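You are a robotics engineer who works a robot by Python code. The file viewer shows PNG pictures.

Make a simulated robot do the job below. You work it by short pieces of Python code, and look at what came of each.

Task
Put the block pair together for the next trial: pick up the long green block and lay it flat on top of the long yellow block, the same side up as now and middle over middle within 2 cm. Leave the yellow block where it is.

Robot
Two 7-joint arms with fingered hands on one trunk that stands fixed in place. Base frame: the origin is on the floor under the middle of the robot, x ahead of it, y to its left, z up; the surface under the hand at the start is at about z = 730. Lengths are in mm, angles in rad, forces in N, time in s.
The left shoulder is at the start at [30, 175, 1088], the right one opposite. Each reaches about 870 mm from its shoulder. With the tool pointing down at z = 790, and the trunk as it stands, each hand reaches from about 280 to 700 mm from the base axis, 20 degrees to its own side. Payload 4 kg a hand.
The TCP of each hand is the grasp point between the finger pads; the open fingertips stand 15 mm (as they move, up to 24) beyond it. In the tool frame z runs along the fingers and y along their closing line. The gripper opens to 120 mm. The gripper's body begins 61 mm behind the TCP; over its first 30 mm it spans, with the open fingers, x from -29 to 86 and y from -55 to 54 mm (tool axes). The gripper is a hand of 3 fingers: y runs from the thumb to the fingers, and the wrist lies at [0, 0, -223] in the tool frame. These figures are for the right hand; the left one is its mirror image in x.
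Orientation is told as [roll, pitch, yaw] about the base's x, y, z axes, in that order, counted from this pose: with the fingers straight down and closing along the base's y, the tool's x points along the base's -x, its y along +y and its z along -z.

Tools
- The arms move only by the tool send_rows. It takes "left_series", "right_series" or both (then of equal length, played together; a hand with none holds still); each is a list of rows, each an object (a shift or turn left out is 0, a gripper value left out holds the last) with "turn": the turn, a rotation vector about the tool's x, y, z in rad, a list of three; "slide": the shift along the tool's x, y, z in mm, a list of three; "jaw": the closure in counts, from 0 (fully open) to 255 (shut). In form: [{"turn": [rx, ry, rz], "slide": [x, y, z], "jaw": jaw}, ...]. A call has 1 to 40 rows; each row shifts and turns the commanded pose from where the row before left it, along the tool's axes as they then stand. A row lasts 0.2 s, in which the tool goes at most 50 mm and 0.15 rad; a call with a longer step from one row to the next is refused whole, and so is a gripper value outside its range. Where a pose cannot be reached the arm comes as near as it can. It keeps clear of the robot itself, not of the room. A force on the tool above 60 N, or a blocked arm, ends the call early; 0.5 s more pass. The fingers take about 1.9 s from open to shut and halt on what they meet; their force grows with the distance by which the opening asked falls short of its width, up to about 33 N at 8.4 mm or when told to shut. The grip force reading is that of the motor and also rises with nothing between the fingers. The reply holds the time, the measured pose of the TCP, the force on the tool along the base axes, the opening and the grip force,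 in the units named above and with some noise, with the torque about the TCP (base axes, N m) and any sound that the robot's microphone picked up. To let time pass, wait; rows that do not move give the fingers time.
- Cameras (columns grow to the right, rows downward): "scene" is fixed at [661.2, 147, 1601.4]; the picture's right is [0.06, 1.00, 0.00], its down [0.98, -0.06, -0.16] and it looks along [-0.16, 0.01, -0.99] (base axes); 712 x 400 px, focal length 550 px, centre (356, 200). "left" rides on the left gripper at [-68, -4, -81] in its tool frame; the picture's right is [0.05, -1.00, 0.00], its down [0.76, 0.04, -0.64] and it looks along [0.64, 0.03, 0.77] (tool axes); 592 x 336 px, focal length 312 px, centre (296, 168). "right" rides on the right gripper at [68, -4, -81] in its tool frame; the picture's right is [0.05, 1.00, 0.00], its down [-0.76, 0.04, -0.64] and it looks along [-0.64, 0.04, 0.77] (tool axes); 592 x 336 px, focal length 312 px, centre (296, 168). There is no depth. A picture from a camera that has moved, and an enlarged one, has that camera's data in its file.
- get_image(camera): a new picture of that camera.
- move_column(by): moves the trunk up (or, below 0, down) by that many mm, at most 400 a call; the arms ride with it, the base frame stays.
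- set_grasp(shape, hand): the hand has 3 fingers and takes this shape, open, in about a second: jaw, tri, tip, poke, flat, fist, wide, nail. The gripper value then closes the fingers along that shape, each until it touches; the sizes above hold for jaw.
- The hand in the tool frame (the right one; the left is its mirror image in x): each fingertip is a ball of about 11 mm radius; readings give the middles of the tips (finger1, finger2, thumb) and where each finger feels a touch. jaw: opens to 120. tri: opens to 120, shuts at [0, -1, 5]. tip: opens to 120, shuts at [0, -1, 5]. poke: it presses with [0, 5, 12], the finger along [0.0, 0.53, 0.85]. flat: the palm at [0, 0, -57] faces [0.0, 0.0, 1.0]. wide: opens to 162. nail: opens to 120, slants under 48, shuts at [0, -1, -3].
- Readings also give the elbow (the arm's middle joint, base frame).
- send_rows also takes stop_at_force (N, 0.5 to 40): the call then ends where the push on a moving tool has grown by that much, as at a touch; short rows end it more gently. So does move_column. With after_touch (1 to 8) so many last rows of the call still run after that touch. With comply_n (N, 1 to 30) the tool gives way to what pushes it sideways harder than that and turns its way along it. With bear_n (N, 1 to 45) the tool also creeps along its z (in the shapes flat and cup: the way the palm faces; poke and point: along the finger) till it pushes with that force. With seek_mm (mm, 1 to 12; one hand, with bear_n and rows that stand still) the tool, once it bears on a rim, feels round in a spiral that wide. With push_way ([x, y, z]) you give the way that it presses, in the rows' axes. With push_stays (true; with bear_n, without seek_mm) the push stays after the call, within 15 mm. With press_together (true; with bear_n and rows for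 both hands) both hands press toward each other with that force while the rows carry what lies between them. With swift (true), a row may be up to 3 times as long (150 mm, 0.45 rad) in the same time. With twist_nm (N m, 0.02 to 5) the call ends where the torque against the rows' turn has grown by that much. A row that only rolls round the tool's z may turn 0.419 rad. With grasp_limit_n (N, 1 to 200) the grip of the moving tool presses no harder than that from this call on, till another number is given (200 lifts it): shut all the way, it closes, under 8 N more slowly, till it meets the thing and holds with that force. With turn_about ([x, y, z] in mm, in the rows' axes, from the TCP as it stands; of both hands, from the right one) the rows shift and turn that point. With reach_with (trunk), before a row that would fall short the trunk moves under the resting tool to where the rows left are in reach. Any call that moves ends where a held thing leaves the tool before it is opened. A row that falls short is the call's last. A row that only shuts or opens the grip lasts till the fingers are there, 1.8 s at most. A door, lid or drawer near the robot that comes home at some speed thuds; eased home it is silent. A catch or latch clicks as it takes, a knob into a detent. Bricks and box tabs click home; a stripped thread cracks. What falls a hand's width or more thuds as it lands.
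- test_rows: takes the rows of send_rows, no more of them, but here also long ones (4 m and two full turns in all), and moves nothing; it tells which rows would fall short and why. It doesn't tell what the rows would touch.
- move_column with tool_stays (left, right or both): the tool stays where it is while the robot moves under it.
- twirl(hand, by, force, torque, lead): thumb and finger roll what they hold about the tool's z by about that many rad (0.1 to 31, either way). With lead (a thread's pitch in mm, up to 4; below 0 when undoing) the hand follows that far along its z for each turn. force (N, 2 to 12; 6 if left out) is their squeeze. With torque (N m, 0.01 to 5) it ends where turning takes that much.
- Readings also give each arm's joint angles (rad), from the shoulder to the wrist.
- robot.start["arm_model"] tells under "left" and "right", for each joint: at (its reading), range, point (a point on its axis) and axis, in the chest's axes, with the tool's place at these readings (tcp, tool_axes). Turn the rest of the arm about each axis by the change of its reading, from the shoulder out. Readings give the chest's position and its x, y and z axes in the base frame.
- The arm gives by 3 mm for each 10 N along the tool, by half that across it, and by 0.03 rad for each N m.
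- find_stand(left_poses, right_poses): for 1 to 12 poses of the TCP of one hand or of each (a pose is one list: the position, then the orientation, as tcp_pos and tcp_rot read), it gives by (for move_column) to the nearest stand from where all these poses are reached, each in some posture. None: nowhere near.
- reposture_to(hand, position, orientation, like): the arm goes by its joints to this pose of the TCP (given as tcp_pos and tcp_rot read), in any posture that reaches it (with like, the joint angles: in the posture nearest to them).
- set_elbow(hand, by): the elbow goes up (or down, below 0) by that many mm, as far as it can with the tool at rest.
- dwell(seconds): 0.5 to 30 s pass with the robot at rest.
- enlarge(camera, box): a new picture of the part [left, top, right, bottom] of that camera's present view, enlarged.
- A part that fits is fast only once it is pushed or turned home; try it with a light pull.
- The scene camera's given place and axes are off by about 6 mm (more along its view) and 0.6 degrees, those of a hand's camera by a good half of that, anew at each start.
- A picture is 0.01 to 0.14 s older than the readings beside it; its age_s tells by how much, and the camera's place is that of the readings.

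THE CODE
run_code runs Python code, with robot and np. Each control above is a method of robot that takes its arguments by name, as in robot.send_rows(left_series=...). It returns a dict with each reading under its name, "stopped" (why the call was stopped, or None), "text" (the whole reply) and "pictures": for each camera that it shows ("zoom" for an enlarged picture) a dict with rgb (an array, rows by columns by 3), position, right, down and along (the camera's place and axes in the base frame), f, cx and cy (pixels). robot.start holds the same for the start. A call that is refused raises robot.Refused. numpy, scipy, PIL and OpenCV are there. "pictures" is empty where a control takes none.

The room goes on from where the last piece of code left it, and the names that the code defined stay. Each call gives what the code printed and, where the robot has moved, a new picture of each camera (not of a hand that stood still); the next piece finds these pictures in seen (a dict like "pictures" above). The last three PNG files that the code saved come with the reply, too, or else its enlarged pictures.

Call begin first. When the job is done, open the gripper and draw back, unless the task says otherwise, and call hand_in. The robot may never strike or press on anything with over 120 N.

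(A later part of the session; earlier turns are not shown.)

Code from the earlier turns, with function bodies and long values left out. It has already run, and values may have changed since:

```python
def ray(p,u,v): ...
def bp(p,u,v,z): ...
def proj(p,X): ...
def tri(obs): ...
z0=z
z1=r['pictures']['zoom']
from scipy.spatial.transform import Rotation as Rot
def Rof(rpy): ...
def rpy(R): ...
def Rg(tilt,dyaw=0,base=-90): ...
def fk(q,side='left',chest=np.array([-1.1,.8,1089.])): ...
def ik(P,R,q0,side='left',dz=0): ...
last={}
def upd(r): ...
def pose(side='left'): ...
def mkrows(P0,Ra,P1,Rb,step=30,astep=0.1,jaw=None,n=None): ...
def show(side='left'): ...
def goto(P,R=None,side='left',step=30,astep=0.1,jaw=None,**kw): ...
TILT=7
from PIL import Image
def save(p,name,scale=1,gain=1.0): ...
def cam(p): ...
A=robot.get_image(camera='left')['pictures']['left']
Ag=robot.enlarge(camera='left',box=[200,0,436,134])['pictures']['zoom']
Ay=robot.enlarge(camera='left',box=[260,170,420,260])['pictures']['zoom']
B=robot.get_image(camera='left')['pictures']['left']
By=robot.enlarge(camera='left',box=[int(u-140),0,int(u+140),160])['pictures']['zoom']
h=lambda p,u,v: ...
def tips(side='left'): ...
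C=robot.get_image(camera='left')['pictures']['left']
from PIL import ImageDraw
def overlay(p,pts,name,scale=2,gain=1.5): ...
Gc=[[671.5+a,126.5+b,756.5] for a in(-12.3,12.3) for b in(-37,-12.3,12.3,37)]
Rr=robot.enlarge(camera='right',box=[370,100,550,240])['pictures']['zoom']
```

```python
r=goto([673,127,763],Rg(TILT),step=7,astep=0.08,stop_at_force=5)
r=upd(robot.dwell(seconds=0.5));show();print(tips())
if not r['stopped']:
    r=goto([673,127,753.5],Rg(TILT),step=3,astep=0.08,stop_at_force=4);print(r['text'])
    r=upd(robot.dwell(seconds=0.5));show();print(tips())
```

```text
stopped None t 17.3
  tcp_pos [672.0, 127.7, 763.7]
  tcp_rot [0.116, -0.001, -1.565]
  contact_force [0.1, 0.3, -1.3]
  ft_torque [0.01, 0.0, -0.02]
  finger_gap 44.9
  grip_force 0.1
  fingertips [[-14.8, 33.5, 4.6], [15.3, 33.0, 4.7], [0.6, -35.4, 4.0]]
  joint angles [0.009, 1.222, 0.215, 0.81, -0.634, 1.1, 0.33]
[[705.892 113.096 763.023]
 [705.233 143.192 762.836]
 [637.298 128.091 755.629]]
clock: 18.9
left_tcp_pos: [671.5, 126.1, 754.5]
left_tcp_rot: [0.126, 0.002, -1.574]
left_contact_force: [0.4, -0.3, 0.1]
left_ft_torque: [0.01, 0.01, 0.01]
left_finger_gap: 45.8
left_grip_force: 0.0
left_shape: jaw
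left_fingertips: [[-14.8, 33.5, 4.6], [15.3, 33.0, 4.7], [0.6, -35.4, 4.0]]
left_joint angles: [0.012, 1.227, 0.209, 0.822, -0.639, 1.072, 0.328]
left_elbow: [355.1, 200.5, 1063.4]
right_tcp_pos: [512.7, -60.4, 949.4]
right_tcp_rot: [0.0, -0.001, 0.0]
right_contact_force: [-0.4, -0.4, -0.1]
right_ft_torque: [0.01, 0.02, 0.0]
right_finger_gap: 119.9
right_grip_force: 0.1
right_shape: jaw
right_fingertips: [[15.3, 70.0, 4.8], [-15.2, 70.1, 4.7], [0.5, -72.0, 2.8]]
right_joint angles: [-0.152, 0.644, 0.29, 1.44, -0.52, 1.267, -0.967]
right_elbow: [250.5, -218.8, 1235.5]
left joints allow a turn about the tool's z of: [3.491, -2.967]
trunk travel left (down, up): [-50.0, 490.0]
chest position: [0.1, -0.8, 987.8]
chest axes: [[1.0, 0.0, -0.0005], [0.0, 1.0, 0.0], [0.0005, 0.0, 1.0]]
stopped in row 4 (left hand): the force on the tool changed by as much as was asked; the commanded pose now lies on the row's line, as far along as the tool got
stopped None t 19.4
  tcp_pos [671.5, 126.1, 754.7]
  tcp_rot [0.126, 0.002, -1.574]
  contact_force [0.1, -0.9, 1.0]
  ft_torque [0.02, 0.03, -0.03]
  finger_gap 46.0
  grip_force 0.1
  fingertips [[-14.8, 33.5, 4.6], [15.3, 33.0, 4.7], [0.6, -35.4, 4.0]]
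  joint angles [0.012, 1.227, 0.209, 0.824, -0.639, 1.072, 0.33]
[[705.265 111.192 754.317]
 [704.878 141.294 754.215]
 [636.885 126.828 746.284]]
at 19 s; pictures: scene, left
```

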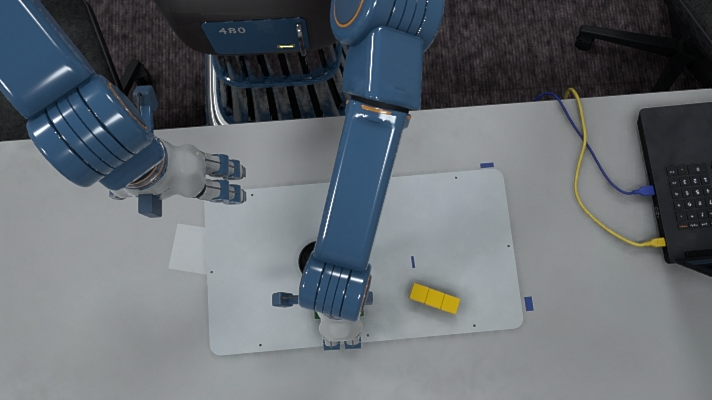

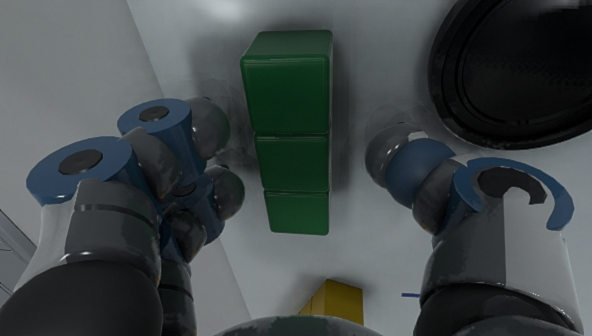

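```python
P0,Ra=pose()
for t in (0,1,2,3,4):
    W=[(P0,Ra),(np.array([673,127,752.]),Rg(t)),(np.array([672,127,810.]),Rg(t)),(np.array([667,273,810.]),Rg(t,-22)),(np.array([667,273,775.]),Rg(t,-22))]
    rows=[]
    for a,b in zip(W,W[1:]): rows+=mkrows(*a,*b,n=1)
    print(t,robot.test_rows(left_series=rows)['text'])
    print([ik(w[0],w[1],np.array(last['left_joint angles']),dz=-101)[0][3].round(2) for w in W])
```

```text
0 every row is in reach
left fingertips at the last pose, as now bent (base frame): [[691.0, 247.0, 770.0], [702.0, 275.0, 770.0], [634.0, 287.0, 772.0]]
[np.float64(0.8), np.float64(0.22), np.float64(0.22), np.float64(0.22), np.float64(0.23)]
1 every row is in reach
left fingertips at the last pose, as now bent (base frame): [[691.0, 247.0, 770.0], [702.0, 275.0, 770.0], [634.0, 286.0, 771.0]]
[np.float64(0.8), np.float64(0.36), np.float64(0.34), np.float64(0.25), np.float64(0.36)]
2 every row is in reach
left fingertips at the last pose, as now bent (base frame): [[691.0, 247.0, 771.0], [703.0, 275.0, 771.0], [634.0, 286.0, 770.0]]
[np.float64(0.8), np.float64(0.48), np.float64(0.47), np.float64(0.43), np.float64(0.47)]
3 every row is in reach
left fingertips at the last pose, as now bent (base frame): [[691.0, 247.0, 771.0], [703.0, 275.0, 771.0], [634.0, 286.0, 770.0]]
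[np.float64(0.8), np.float64(0.56), np.float64(0.56), np.float64(0.51), np.float64(0.54)]
4 every row is in reach
left fingertips at the last pose, as now bent (base frame): [[691.0, 247.0, 772.0], [703.0, 275.0, 772.0], [634.0, 286.0, 769.0]]
[np.float64(0.8), np.float64(0.63), np.float64(0.62), np.float64(0.58), np.float64(0.6)]
at 19 s; pictures: scene
```

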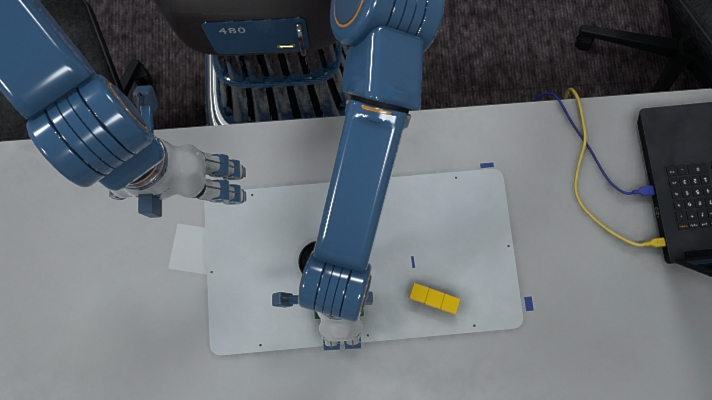

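```python
TILT=2.5
r=goto([672.5,127,757],Rg(TILT),step=3,astep=0.02,stop_at_force=6);print(r['stopped'])
r=upd(robot.dwell(seconds=0.5));show();print(tips())
r=goto([673,127,753],Rg(TILT),step=2,astep=0.02,stop_at_force=4);print(r['stopped'])
r=upd(robot.dwell(seconds=0.5));show();print(tips())
```

```text
None
stopped None t 21.3
  tcp_pos [672.4, 128.5, 758.0]
  tcp_rot [0.042, -0.004, -1.571]
  contact_force [-0.5, -0.1, -0.5]
  ft_torque [-0.04, 0.01, 0.01]
  finger_gap 46.0
  grip_force 0.1
  fingertips [[-14.8, 33.5, 4.6], [15.3, 33.0, 4.7], [0.6, -35.4, 4.0]]
  joint angles [-0.003, 1.34, 0.229, 0.569, -0.6, 1.271, 0.237]
[[706.061 113.681 754.87 ]
 [705.571 143.78  754.629]
 [637.199 129.085 752.515]]
None
stopped None t 22.7
  tcp_pos [672.8, 125.8, 753.1]
  tcp_rot [0.042, -0.004, -1.571]
  contact_force [0.6, -0.1, 0.0]
  ft_torque [-0.01, -0.03, 0.02]
  finger_gap 46.0
  grip_force 0.0
  fingertips [[-14.8, 33.5, 4.6], [15.3, 33.0, 4.7], [0.6, -35.4, 4.0]]
  joint angles [-0.005, 1.358, 0.229, 0.552, -0.6, 1.271, 0.236]
[[706.461 110.981 749.97 ]
 [705.971 141.08  749.729]
 [637.599 126.385 747.615]]
at 23 s; pictures: scene, left
```

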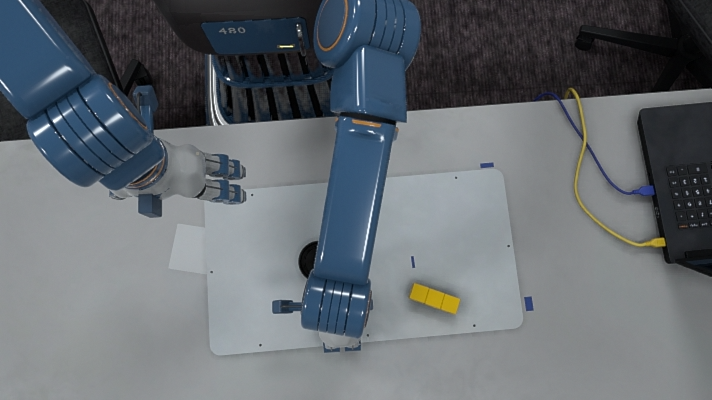

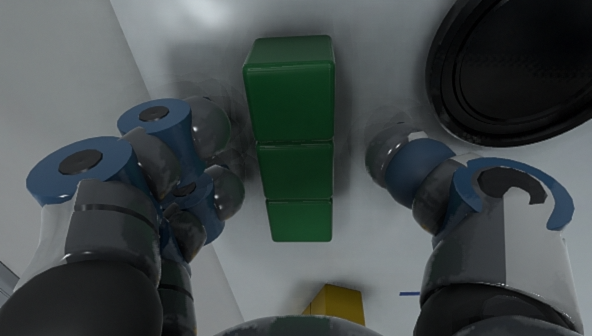

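```python
D0=robot.get_image(camera='left')['pictures']['left']
r=upd(robot.send_rows(left_series=[{'jaw':175},{'jaw':185},{'jaw':195},{'jaw':205},{'jaw':225},{'jaw':255},{},{}],grasp_limit_n=12));print(r['text']);print(tips())
```

```text
clock: 26.3
left_tcp_pos: [672.9, 125.8, 752.9]
left_tcp_rot: [0.042, -0.004, -1.571]
left_contact_force: [-0.3, 0.2, -0.3]
left_mean force: [0.11, 0.06, 0.34]
left_ft_torque: [0.01, -0.05, -0.01]
left_finger_gap: 22.2
left_grip_force: 12.3
left_shape: jaw
left_fingertips: [[-14.8, 21.5, 4.1], [15.1, 21.5, 3.6], [0.3, -21.0, 3.0]]
left_touch: [[-15.2, 14.4, 4.2], [15.4, 14.3, 4.3], [-0.1, -11.6, 2.7]]
left_joint angles: [-0.005, 1.358, 0.227, 0.552, -0.6, 1.271, 0.236]
left_elbow: [364.4, 176.7, 1023.6]
right_tcp_pos: [512.8, -60.4, 949.4]
right_tcp_rot: [0.0, -0.001, 0.0]
right_contact_force: [0.1, -0.2, 0.4]
right_mean force: [0.15, -0.06, -0.05]
right_ft_torque: [-0.03, -0.01, 0.0]
right_finger_gap: 119.9
right_grip_force: 0.1
right_shape: jaw
right_fingertips: [[15.3, 70.0, 4.8], [-15.2, 70.1, 4.7], [0.5, -72.0, 2.8]]
right_joint angles: [-0.152, 0.644, 0.29, 1.44, -0.52, 1.267, -0.967]
right_elbow: [250.5, -218.8, 1235.5]
left joints allow a turn about the tool's z of: [3.316, -2.967]
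trunk travel left (down, up): [-50.0, 490.0]
chest position: [0.1, -0.8, 987.8]
chest axes: [[1.0, 0.0, -0.0005], [0.0, 1.0, 0.0], [0.0005, 0.0, 1.0]]
[[694.55  110.983 749.766]
 [694.535 140.885 750.146]
 [652.045 126.089 749.02 ]]
at 26 s; pictures: scene, left
```

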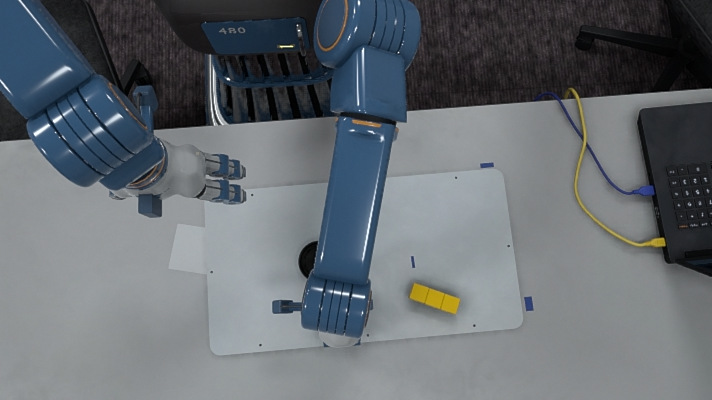

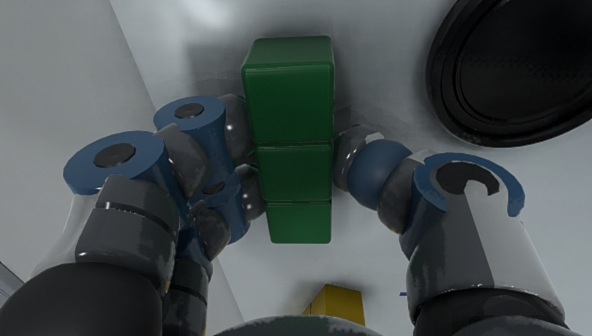

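```python
Pg,Rgr=pose()
D1=robot.get_image(camera='left')['pictures']['left']
r=goto(Pg+[0,0,15],step=5);print(r['stopped'])
r=goto(Pg+[0,0,60],step=12);print(r['stopped'])
r=upd(robot.dwell(seconds=0.6));show();print(last.get('left_touch'),last.get('left_mean force'))
```

```text
None
None
stopped None t 29.1
  tcp_pos [671.5, 125.7, 811.9]
  tcp_rot [0.042, -0.004, -1.571]
  contact_force [0.1, -0.3, 0.4]
  ft_torque [-0.04, -0.01, -0.02]
  finger_gap 22.5
  grip_force 11.9
  fingertips [[-14.8, 21.5, 4.1], [15.1, 21.5, 3.6], [0.3, -21.0, 3.0]]
  joint angles [-0.037, 1.267, 0.229, 0.553, -0.581, 1.363, 0.232]
[[-15.2, 13.8, 3.9], [15.0, 14.2, 4.6], [-0.3, -10.3, 3.1]] [-0.2, -0.03, -0.1]
at 29 s; pictures: scene, left
```

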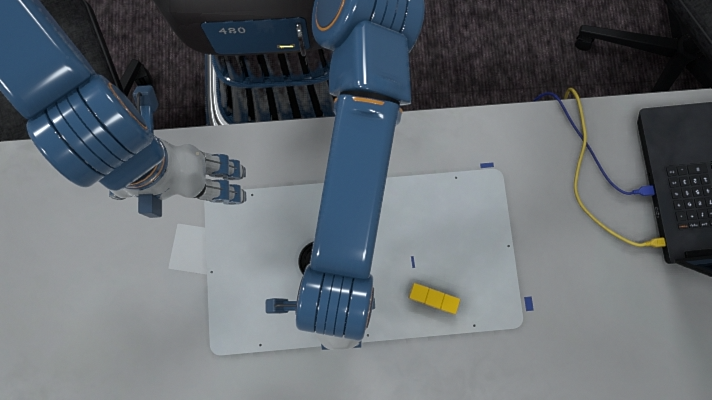

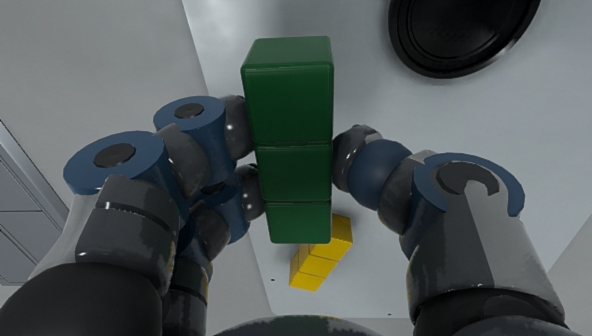

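```python
ZT=757
G=np.array([bp(D1,u,v,ZT) for u,v in[(241,66),(334,63),(331,243),(271,243)]]);print(G,G.mean(0))
gd=(G[2]+G[3]-G[0]-G[1])/2;ga=np.degrees(np.arctan2(gd[1],gd[0]));print(ga,np.linalg.norm(gd))
Y=np.array([bp(By,u/2,v/2,ZT) for u,v in[(621,243),(803,243),(768,672),(622,670)]]);print(Y,Y.mean(0))
yd=(Y[2]+Y[3]-Y[0]-Y[1])/2;ya=np.degrees(np.arctan2(yd[1],yd[0]));print(ya,np.linalg.norm(yd))
Rz=Rot.from_euler('z',ya-ga,degrees=True).as_matrix()
Rp=Rz@Rgr;Pp=Y.mean(0)+Rz@(Pg-G.mean(0))+[0,0,24.7];print(Pp,rpy(Rp))
r=goto(Pp+[0,0,32],Rp,step=15,astep=0.05);print(r['stopped'])
r=upd(robot.dwell(seconds=0.6));show()
```

```text
[[684.957  88.48  757.   ]
 [661.471  88.575 757.   ]
 [660.889 161.556 757.   ]
 [684.977 161.634 757.   ]] [673.074 125.061 757.   ]
90.22017782046112 73.06790507521902
[[663.36  235.584 757.   ]
 [640.892 244.742 757.   ]
 [668.506 312.683 757.   ]
 [691.738 304.122 757.   ]] [666.124 274.283 757.   ]
67.69352261290607 73.75926983847414
[666.247 275.031 777.6  ] [0.041999999999999815, -0.0039999999999997815, -1.9641643028333622]
None
stopped None t 32.2
  tcp_pos [667.2, 275.4, 811.2]
  tcp_rot [0.04, 0.002, -1.96]
  contact_force [-0.8, 0.4, -1.7]
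  ft_torque [-0.02, 0.02, -0.01]
  finger_gap 22.5
  grip_force 12.1
  fingertips [[-14.8, 21.5, 4.1], [15.1, 21.5, 3.6], [0.3, -21.0, 3.0]]
  joint angles [0.194, 1.21, 0.267, 0.511, -0.592, 1.384, -0.403]
at 32 s; pictures: scene, left
```

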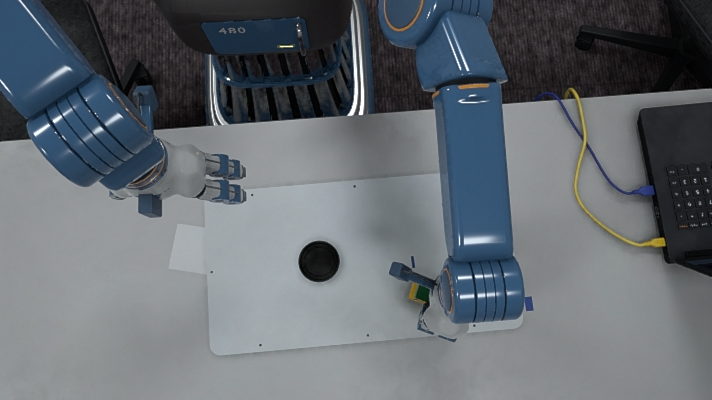

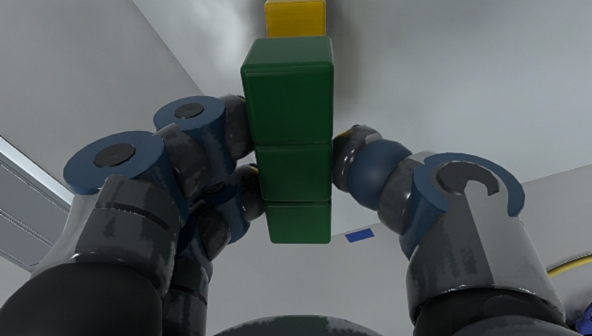

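```python
r=goto(Pp+[0,0,9],Rp,step=6,astep=0.03,stop_at_force=5);print(r['stopped'])
r=upd(robot.dwell(seconds=0.6));show()
E=robot.get_image(camera='left')['pictures']['left']
overlay(E,list(Y)+list(Y-[0,0,24.5]),'e.png')
Es=robot.enlarge(camera='scene',box=[380,255,500,345])['pictures']['zoom'];save(Es,'es.png',1,1.3)
```

```text
None
stopped None t 34.1
  tcp_pos [666.4, 274.9, 787.2]
  tcp_rot [0.044, -0.007, -1.969]
  contact_force [0.3, 0.6, -0.4]
  ft_torque [-0.02, 0.01, -0.01]
  finger_gap 22.5
  grip_force 12.1
  fingertips [[-14.8, 21.5, 4.1], [15.1, 21.5, 3.6], [0.3, -21.0, 3.0]]
  joint angles [0.213, 1.229, 0.265, 0.546, -0.588, 1.333, -0.407]
at 34 s; pictures: scene, left, e.png, es.png
```

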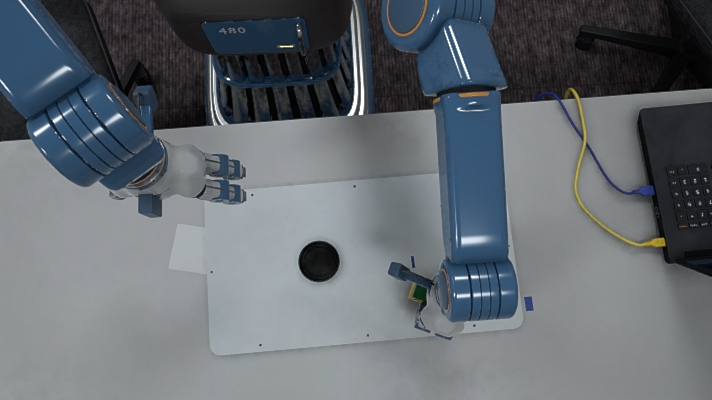

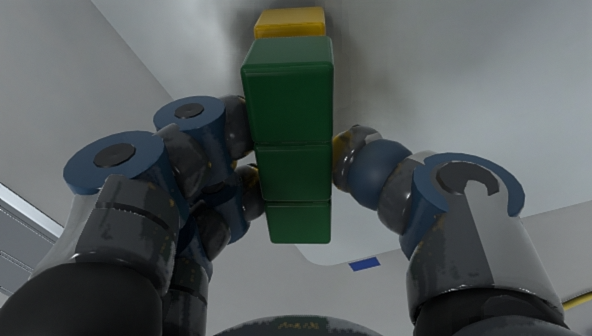

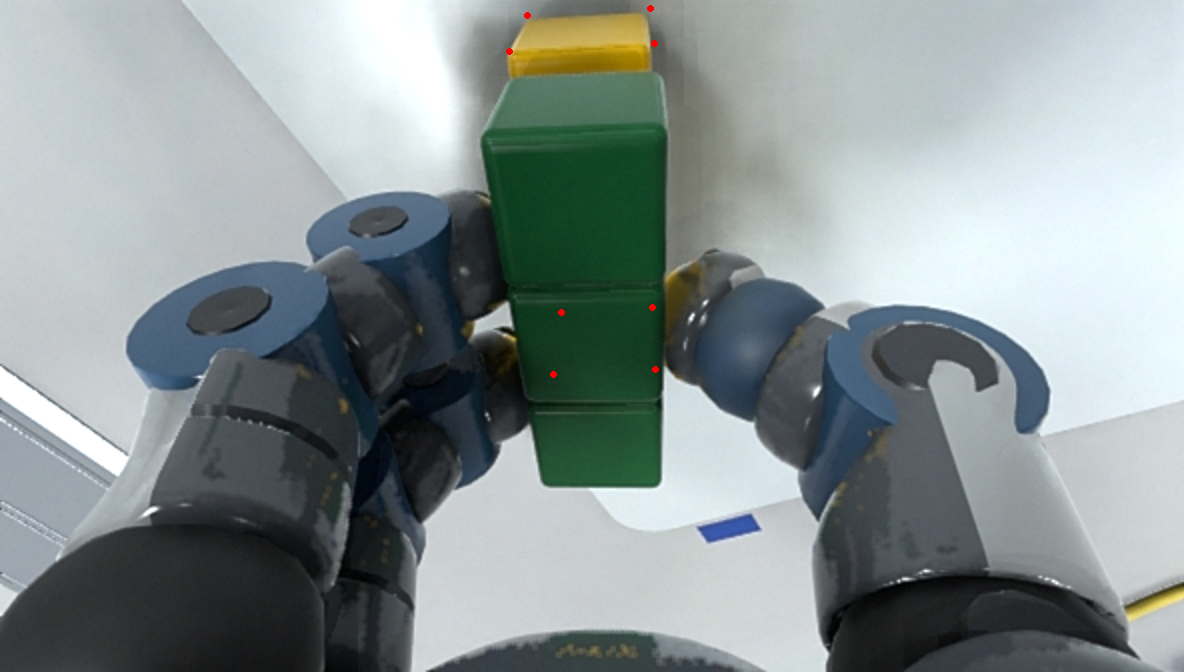

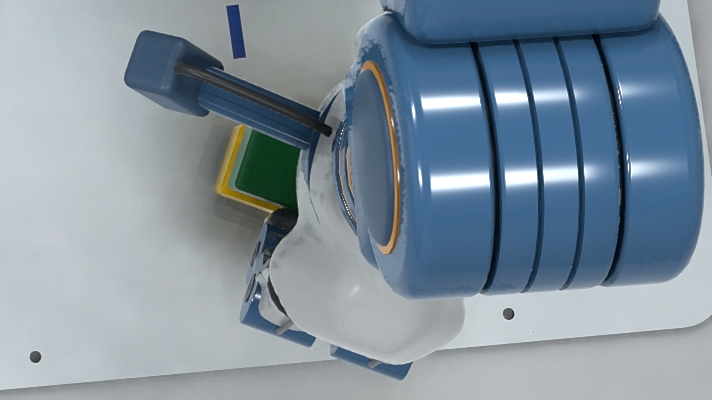

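```python
P0,Ra=pose()
rows=[{'slide':(Ra.T@np.array([0,0,-1.0])).tolist()} for i in range(13)]
r=upd(robot.send_rows(left_series=rows,stop_at_force=3));print(r['stopped']);show()
r=upd(robot.dwell(seconds=0.8));show();print(last.get('left_touch'),last.get('left_mean force'))
```

```text
stopped in row 13 (left hand): the force on the tool changed by as much as was asked; the commanded pose now lies on the row's line, as far along as the tool got
stopped stopped in row 13 (left hand): the force on the tool changed by as much as was asked; the commanded pose now lies on the row's line, as far along as the tool got t 37.3
  tcp_pos [665.6, 273.4, 776.5]
  tcp_rot [0.044, -0.007, -1.969]
  contact_force [0.7, 1.6, 0.9]
  ft_torque [0.03, 0.04, 0.01]
  finger_gap 20.8
  grip_force 11.9
  fingertips [[-15.1, 21.1, 4.3], [15.2, 21.2, 4.1], [0.3, -21.0, 3.0]]
  joint angles [0.215, 1.248, 0.262, 0.538, -0.586, 1.321, -0.408]
stopped None t 38.1
  tcp_pos [665.4, 274.7, 776.6]
  tcp_rot [0.044, -0.007, -1.969]
  contact_force [-0.3, 0.2, 0.8]
  ft_torque [0.0, 0.01, 0.04]
  finger_gap 20.8
  grip_force 12.4
  fingertips [[-15.1, 21.1, 4.3], [15.2, 21.2, 4.1], [0.3, -21.0, 3.0]]
  joint angles [0.216, 1.241, 0.262, 0.552, -0.586, 1.314, -0.405]
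[[-15.2, 12.6, 3.9], [14.5, 12.8, 3.7], [-0.3, -12.4, 2.8]] [0.11, 0.08, 1.56]
at 38 s; pictures: scene, left
```

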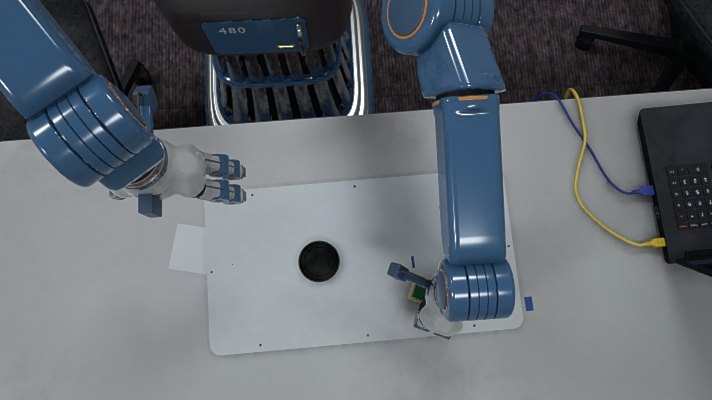

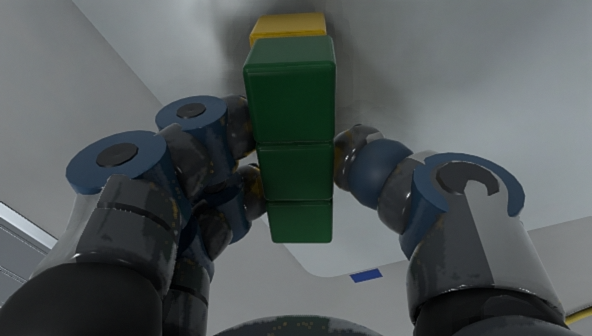

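```python
r=upd(robot.send_rows(left_series=[{'jaw':j} for j in (215,205,198,190,180,165,145,125)]+[{},{}]));show();print(last.get('left_touch'),r['text'][-300:])
```

```text
stopped None t 42.1
  tcp_pos [664.8, 273.8, 776.1]
  tcp_rot [0.044, -0.007, -1.969]
  contact_force [-0.2, 0.9, 0.3]
  ft_torque [-0.03, 0.01, -0.01]
  finger_gap 60.3
  grip_force 0.1
  fingertips [[-15.4, 41.0, 5.4], [15.1, 41.5, 4.7], [0.6, -42.2, 2.8]]
  joint angles [0.216, 1.241, 0.262, 0.552, -0.586, 1.314, -0.405]
[[-15.2, 12.6, 3.9], [14.5, 12.8, 3.7], [-0.3, -12.4, 2.8]] -0.152, 0.644, 0.29, 1.44, -0.52, 1.267, -0.967]
right_elbow: [250.5, -218.8, 1235.5]
left joints allow a turn about the tool's z of: [2.618, -3.491]
trunk travel left (down, up): [-50.0, 490.0]
chest position: [0.1, -0.8, 987.8]
chest axes: [[1.0, 0.0, -0.0005], [0.0, 1.0, 0.0], [0.0005, 0.0, 1.0]]
at 42 s; pictures: scene, left
```

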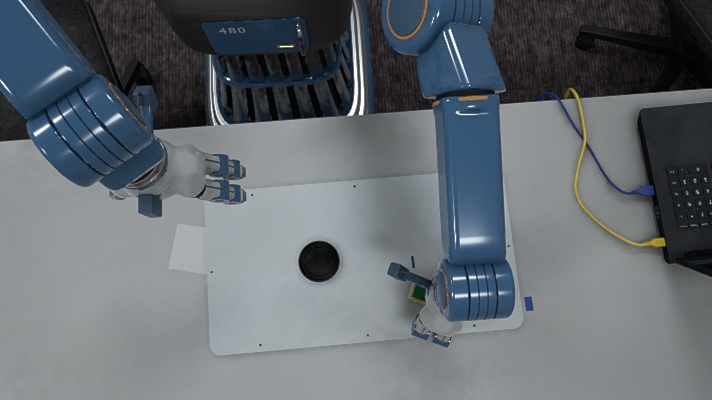

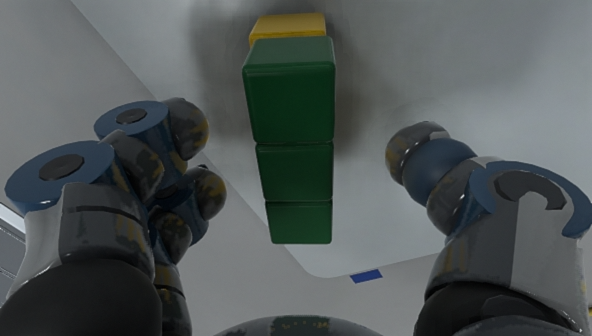

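```python
P0,Ra=pose()
r=goto(P0+[-2,0,50],step=10,stop_at_force=8);print(r['stopped'])
r=goto([650,250,860],Rg(7,-15),step=20,astep=0.05,jaw=0);print(r['stopped'])
r=goto([640,140,860],Rg(7,0),step=20,astep=0.05);print(r['stopped'])
r=upd(robot.dwell(seconds=1));show()
F=robot.get_image(camera='left')['pictures']['left']
u,v=proj(F,[666,274,757])
Fz=robot.enlarge(camera='left',box=[int(u-100),int(v-56),int(u+100),int(v+57)])['pictures']['zoom']
overlay(Fz,list(Y)+list(Y-[0,0,24.5])+list(Y+[0,0,24.5]),'f.png')
Fs=robot.enlarge(camera='scene',box=[280,220,480,340])['pictures']['zoom'];save(Fs,'fs.png',1,1.0)
```

```text
None
None
None
stopped None t 48.6
  tcp_pos [640.5, 139.9, 859.1]
  tcp_rot [0.119, -0.002, -1.565]
  contact_force [-0.3, 0.5, -0.7]
  ft_torque [0.0, -0.02, -0.04]
  finger_gap 119.3
  grip_force 0.0
  fingertips [[-14.6, 70.9, 5.8], [14.2, 70.8, 5.2], [-0.4, -72.6, 2.4]]
  joint angles [-0.035, 0.951, 0.159, 1.035, -0.543, 1.138, 0.333]
at 49 s; pictures: scene, left, f.png, fs.png
```

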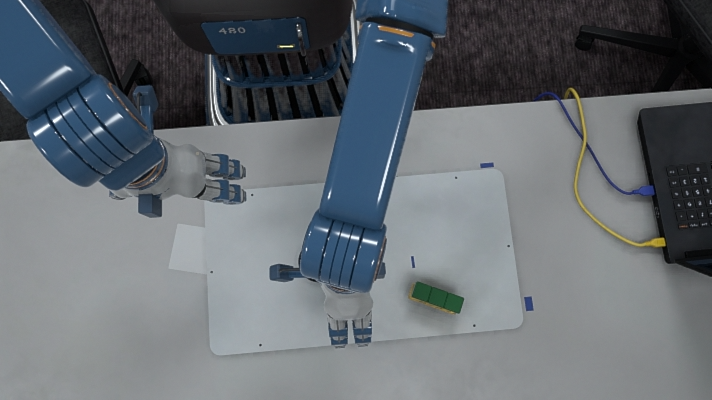

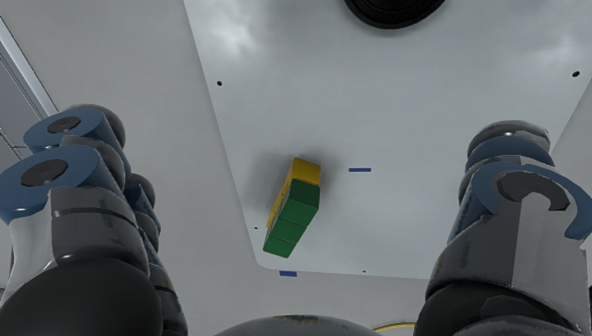

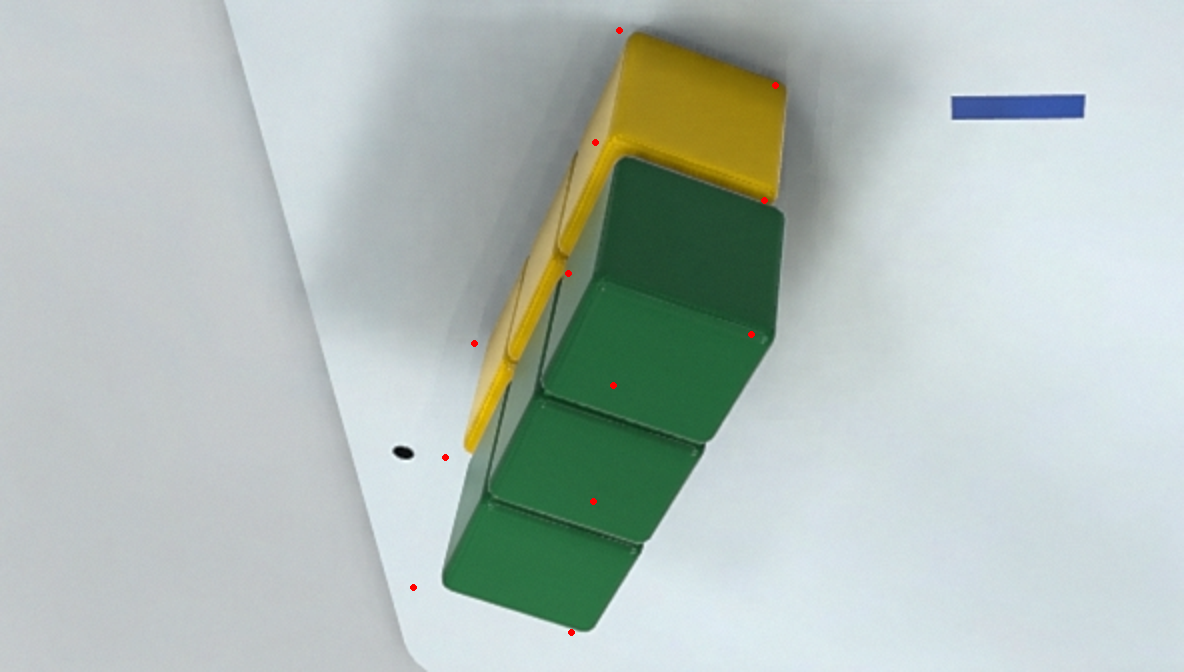

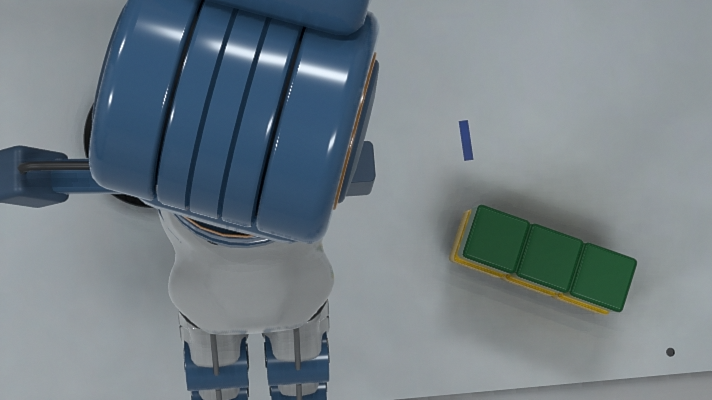

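```python
r=goto([520,280,960],Rg(0,45),step=25,astep=0.08);print(r['stopped'])
r=upd(robot.dwell(seconds=2));show()
Fs=robot.enlarge(camera='scene',box=[280,220,480,340])['pictures']['zoom'];save(Fs,'fs.png',1,1.0)
yc=np.mean([bp(z0,*q,757) for q in[(468,209),(624,262),(609,314),(453,261)]],0)
gc=np.mean([bp(Fs,*q,781.5) for q in[(478,204),(638,260),(621,313),(461,257)]],0)
print(yc,gc,gc-yc)
```

```text
None
stopped None t 53.0
  tcp_pos [522.1, 278.8, 960.6]
  tcp_rot [0.005, -0.003, -0.783]
  contact_force [-0.3, -0.3, -1.1]
  ft_torque [-0.01, -0.02, -0.01]
  finger_gap 119.3
  grip_force 0.0
  fingertips [[-14.6, 70.9, 5.8], [14.2, 70.8, 5.2], [-0.4, -72.6, 2.4]]
  joint angles [0.08, 0.482, 0.026, 1.396, -0.379, 1.257, 0.846]
[678.866 265.251 757.   ] [677.335 266.761 781.5  ] [-1.532  1.51  24.5  ]
at 53 s; pictures: scene, left, fs.png
```

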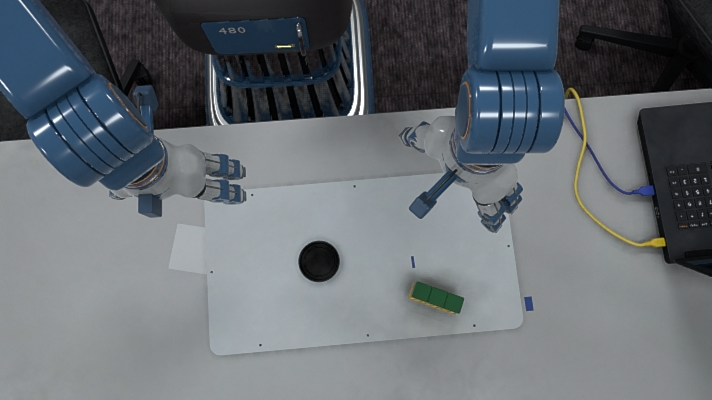

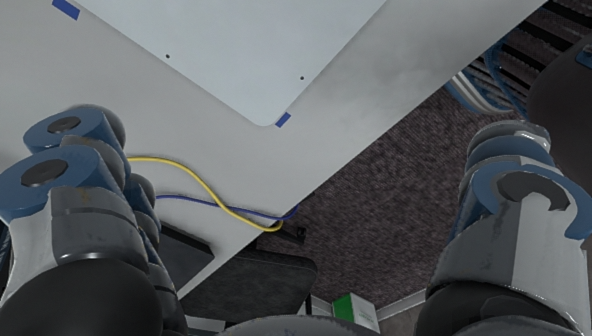

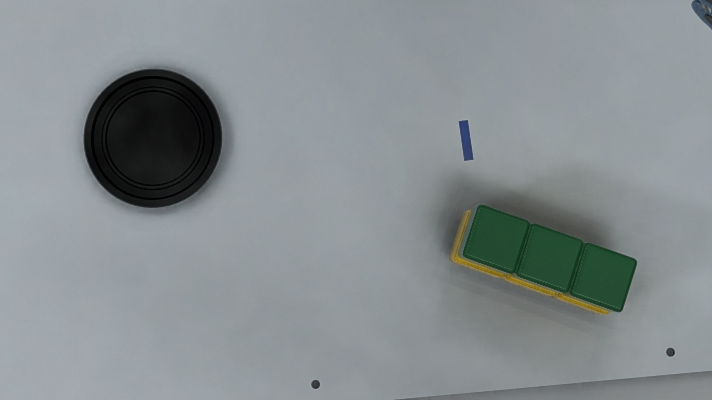

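Request:
hand_in()

```text
Handed in.
```

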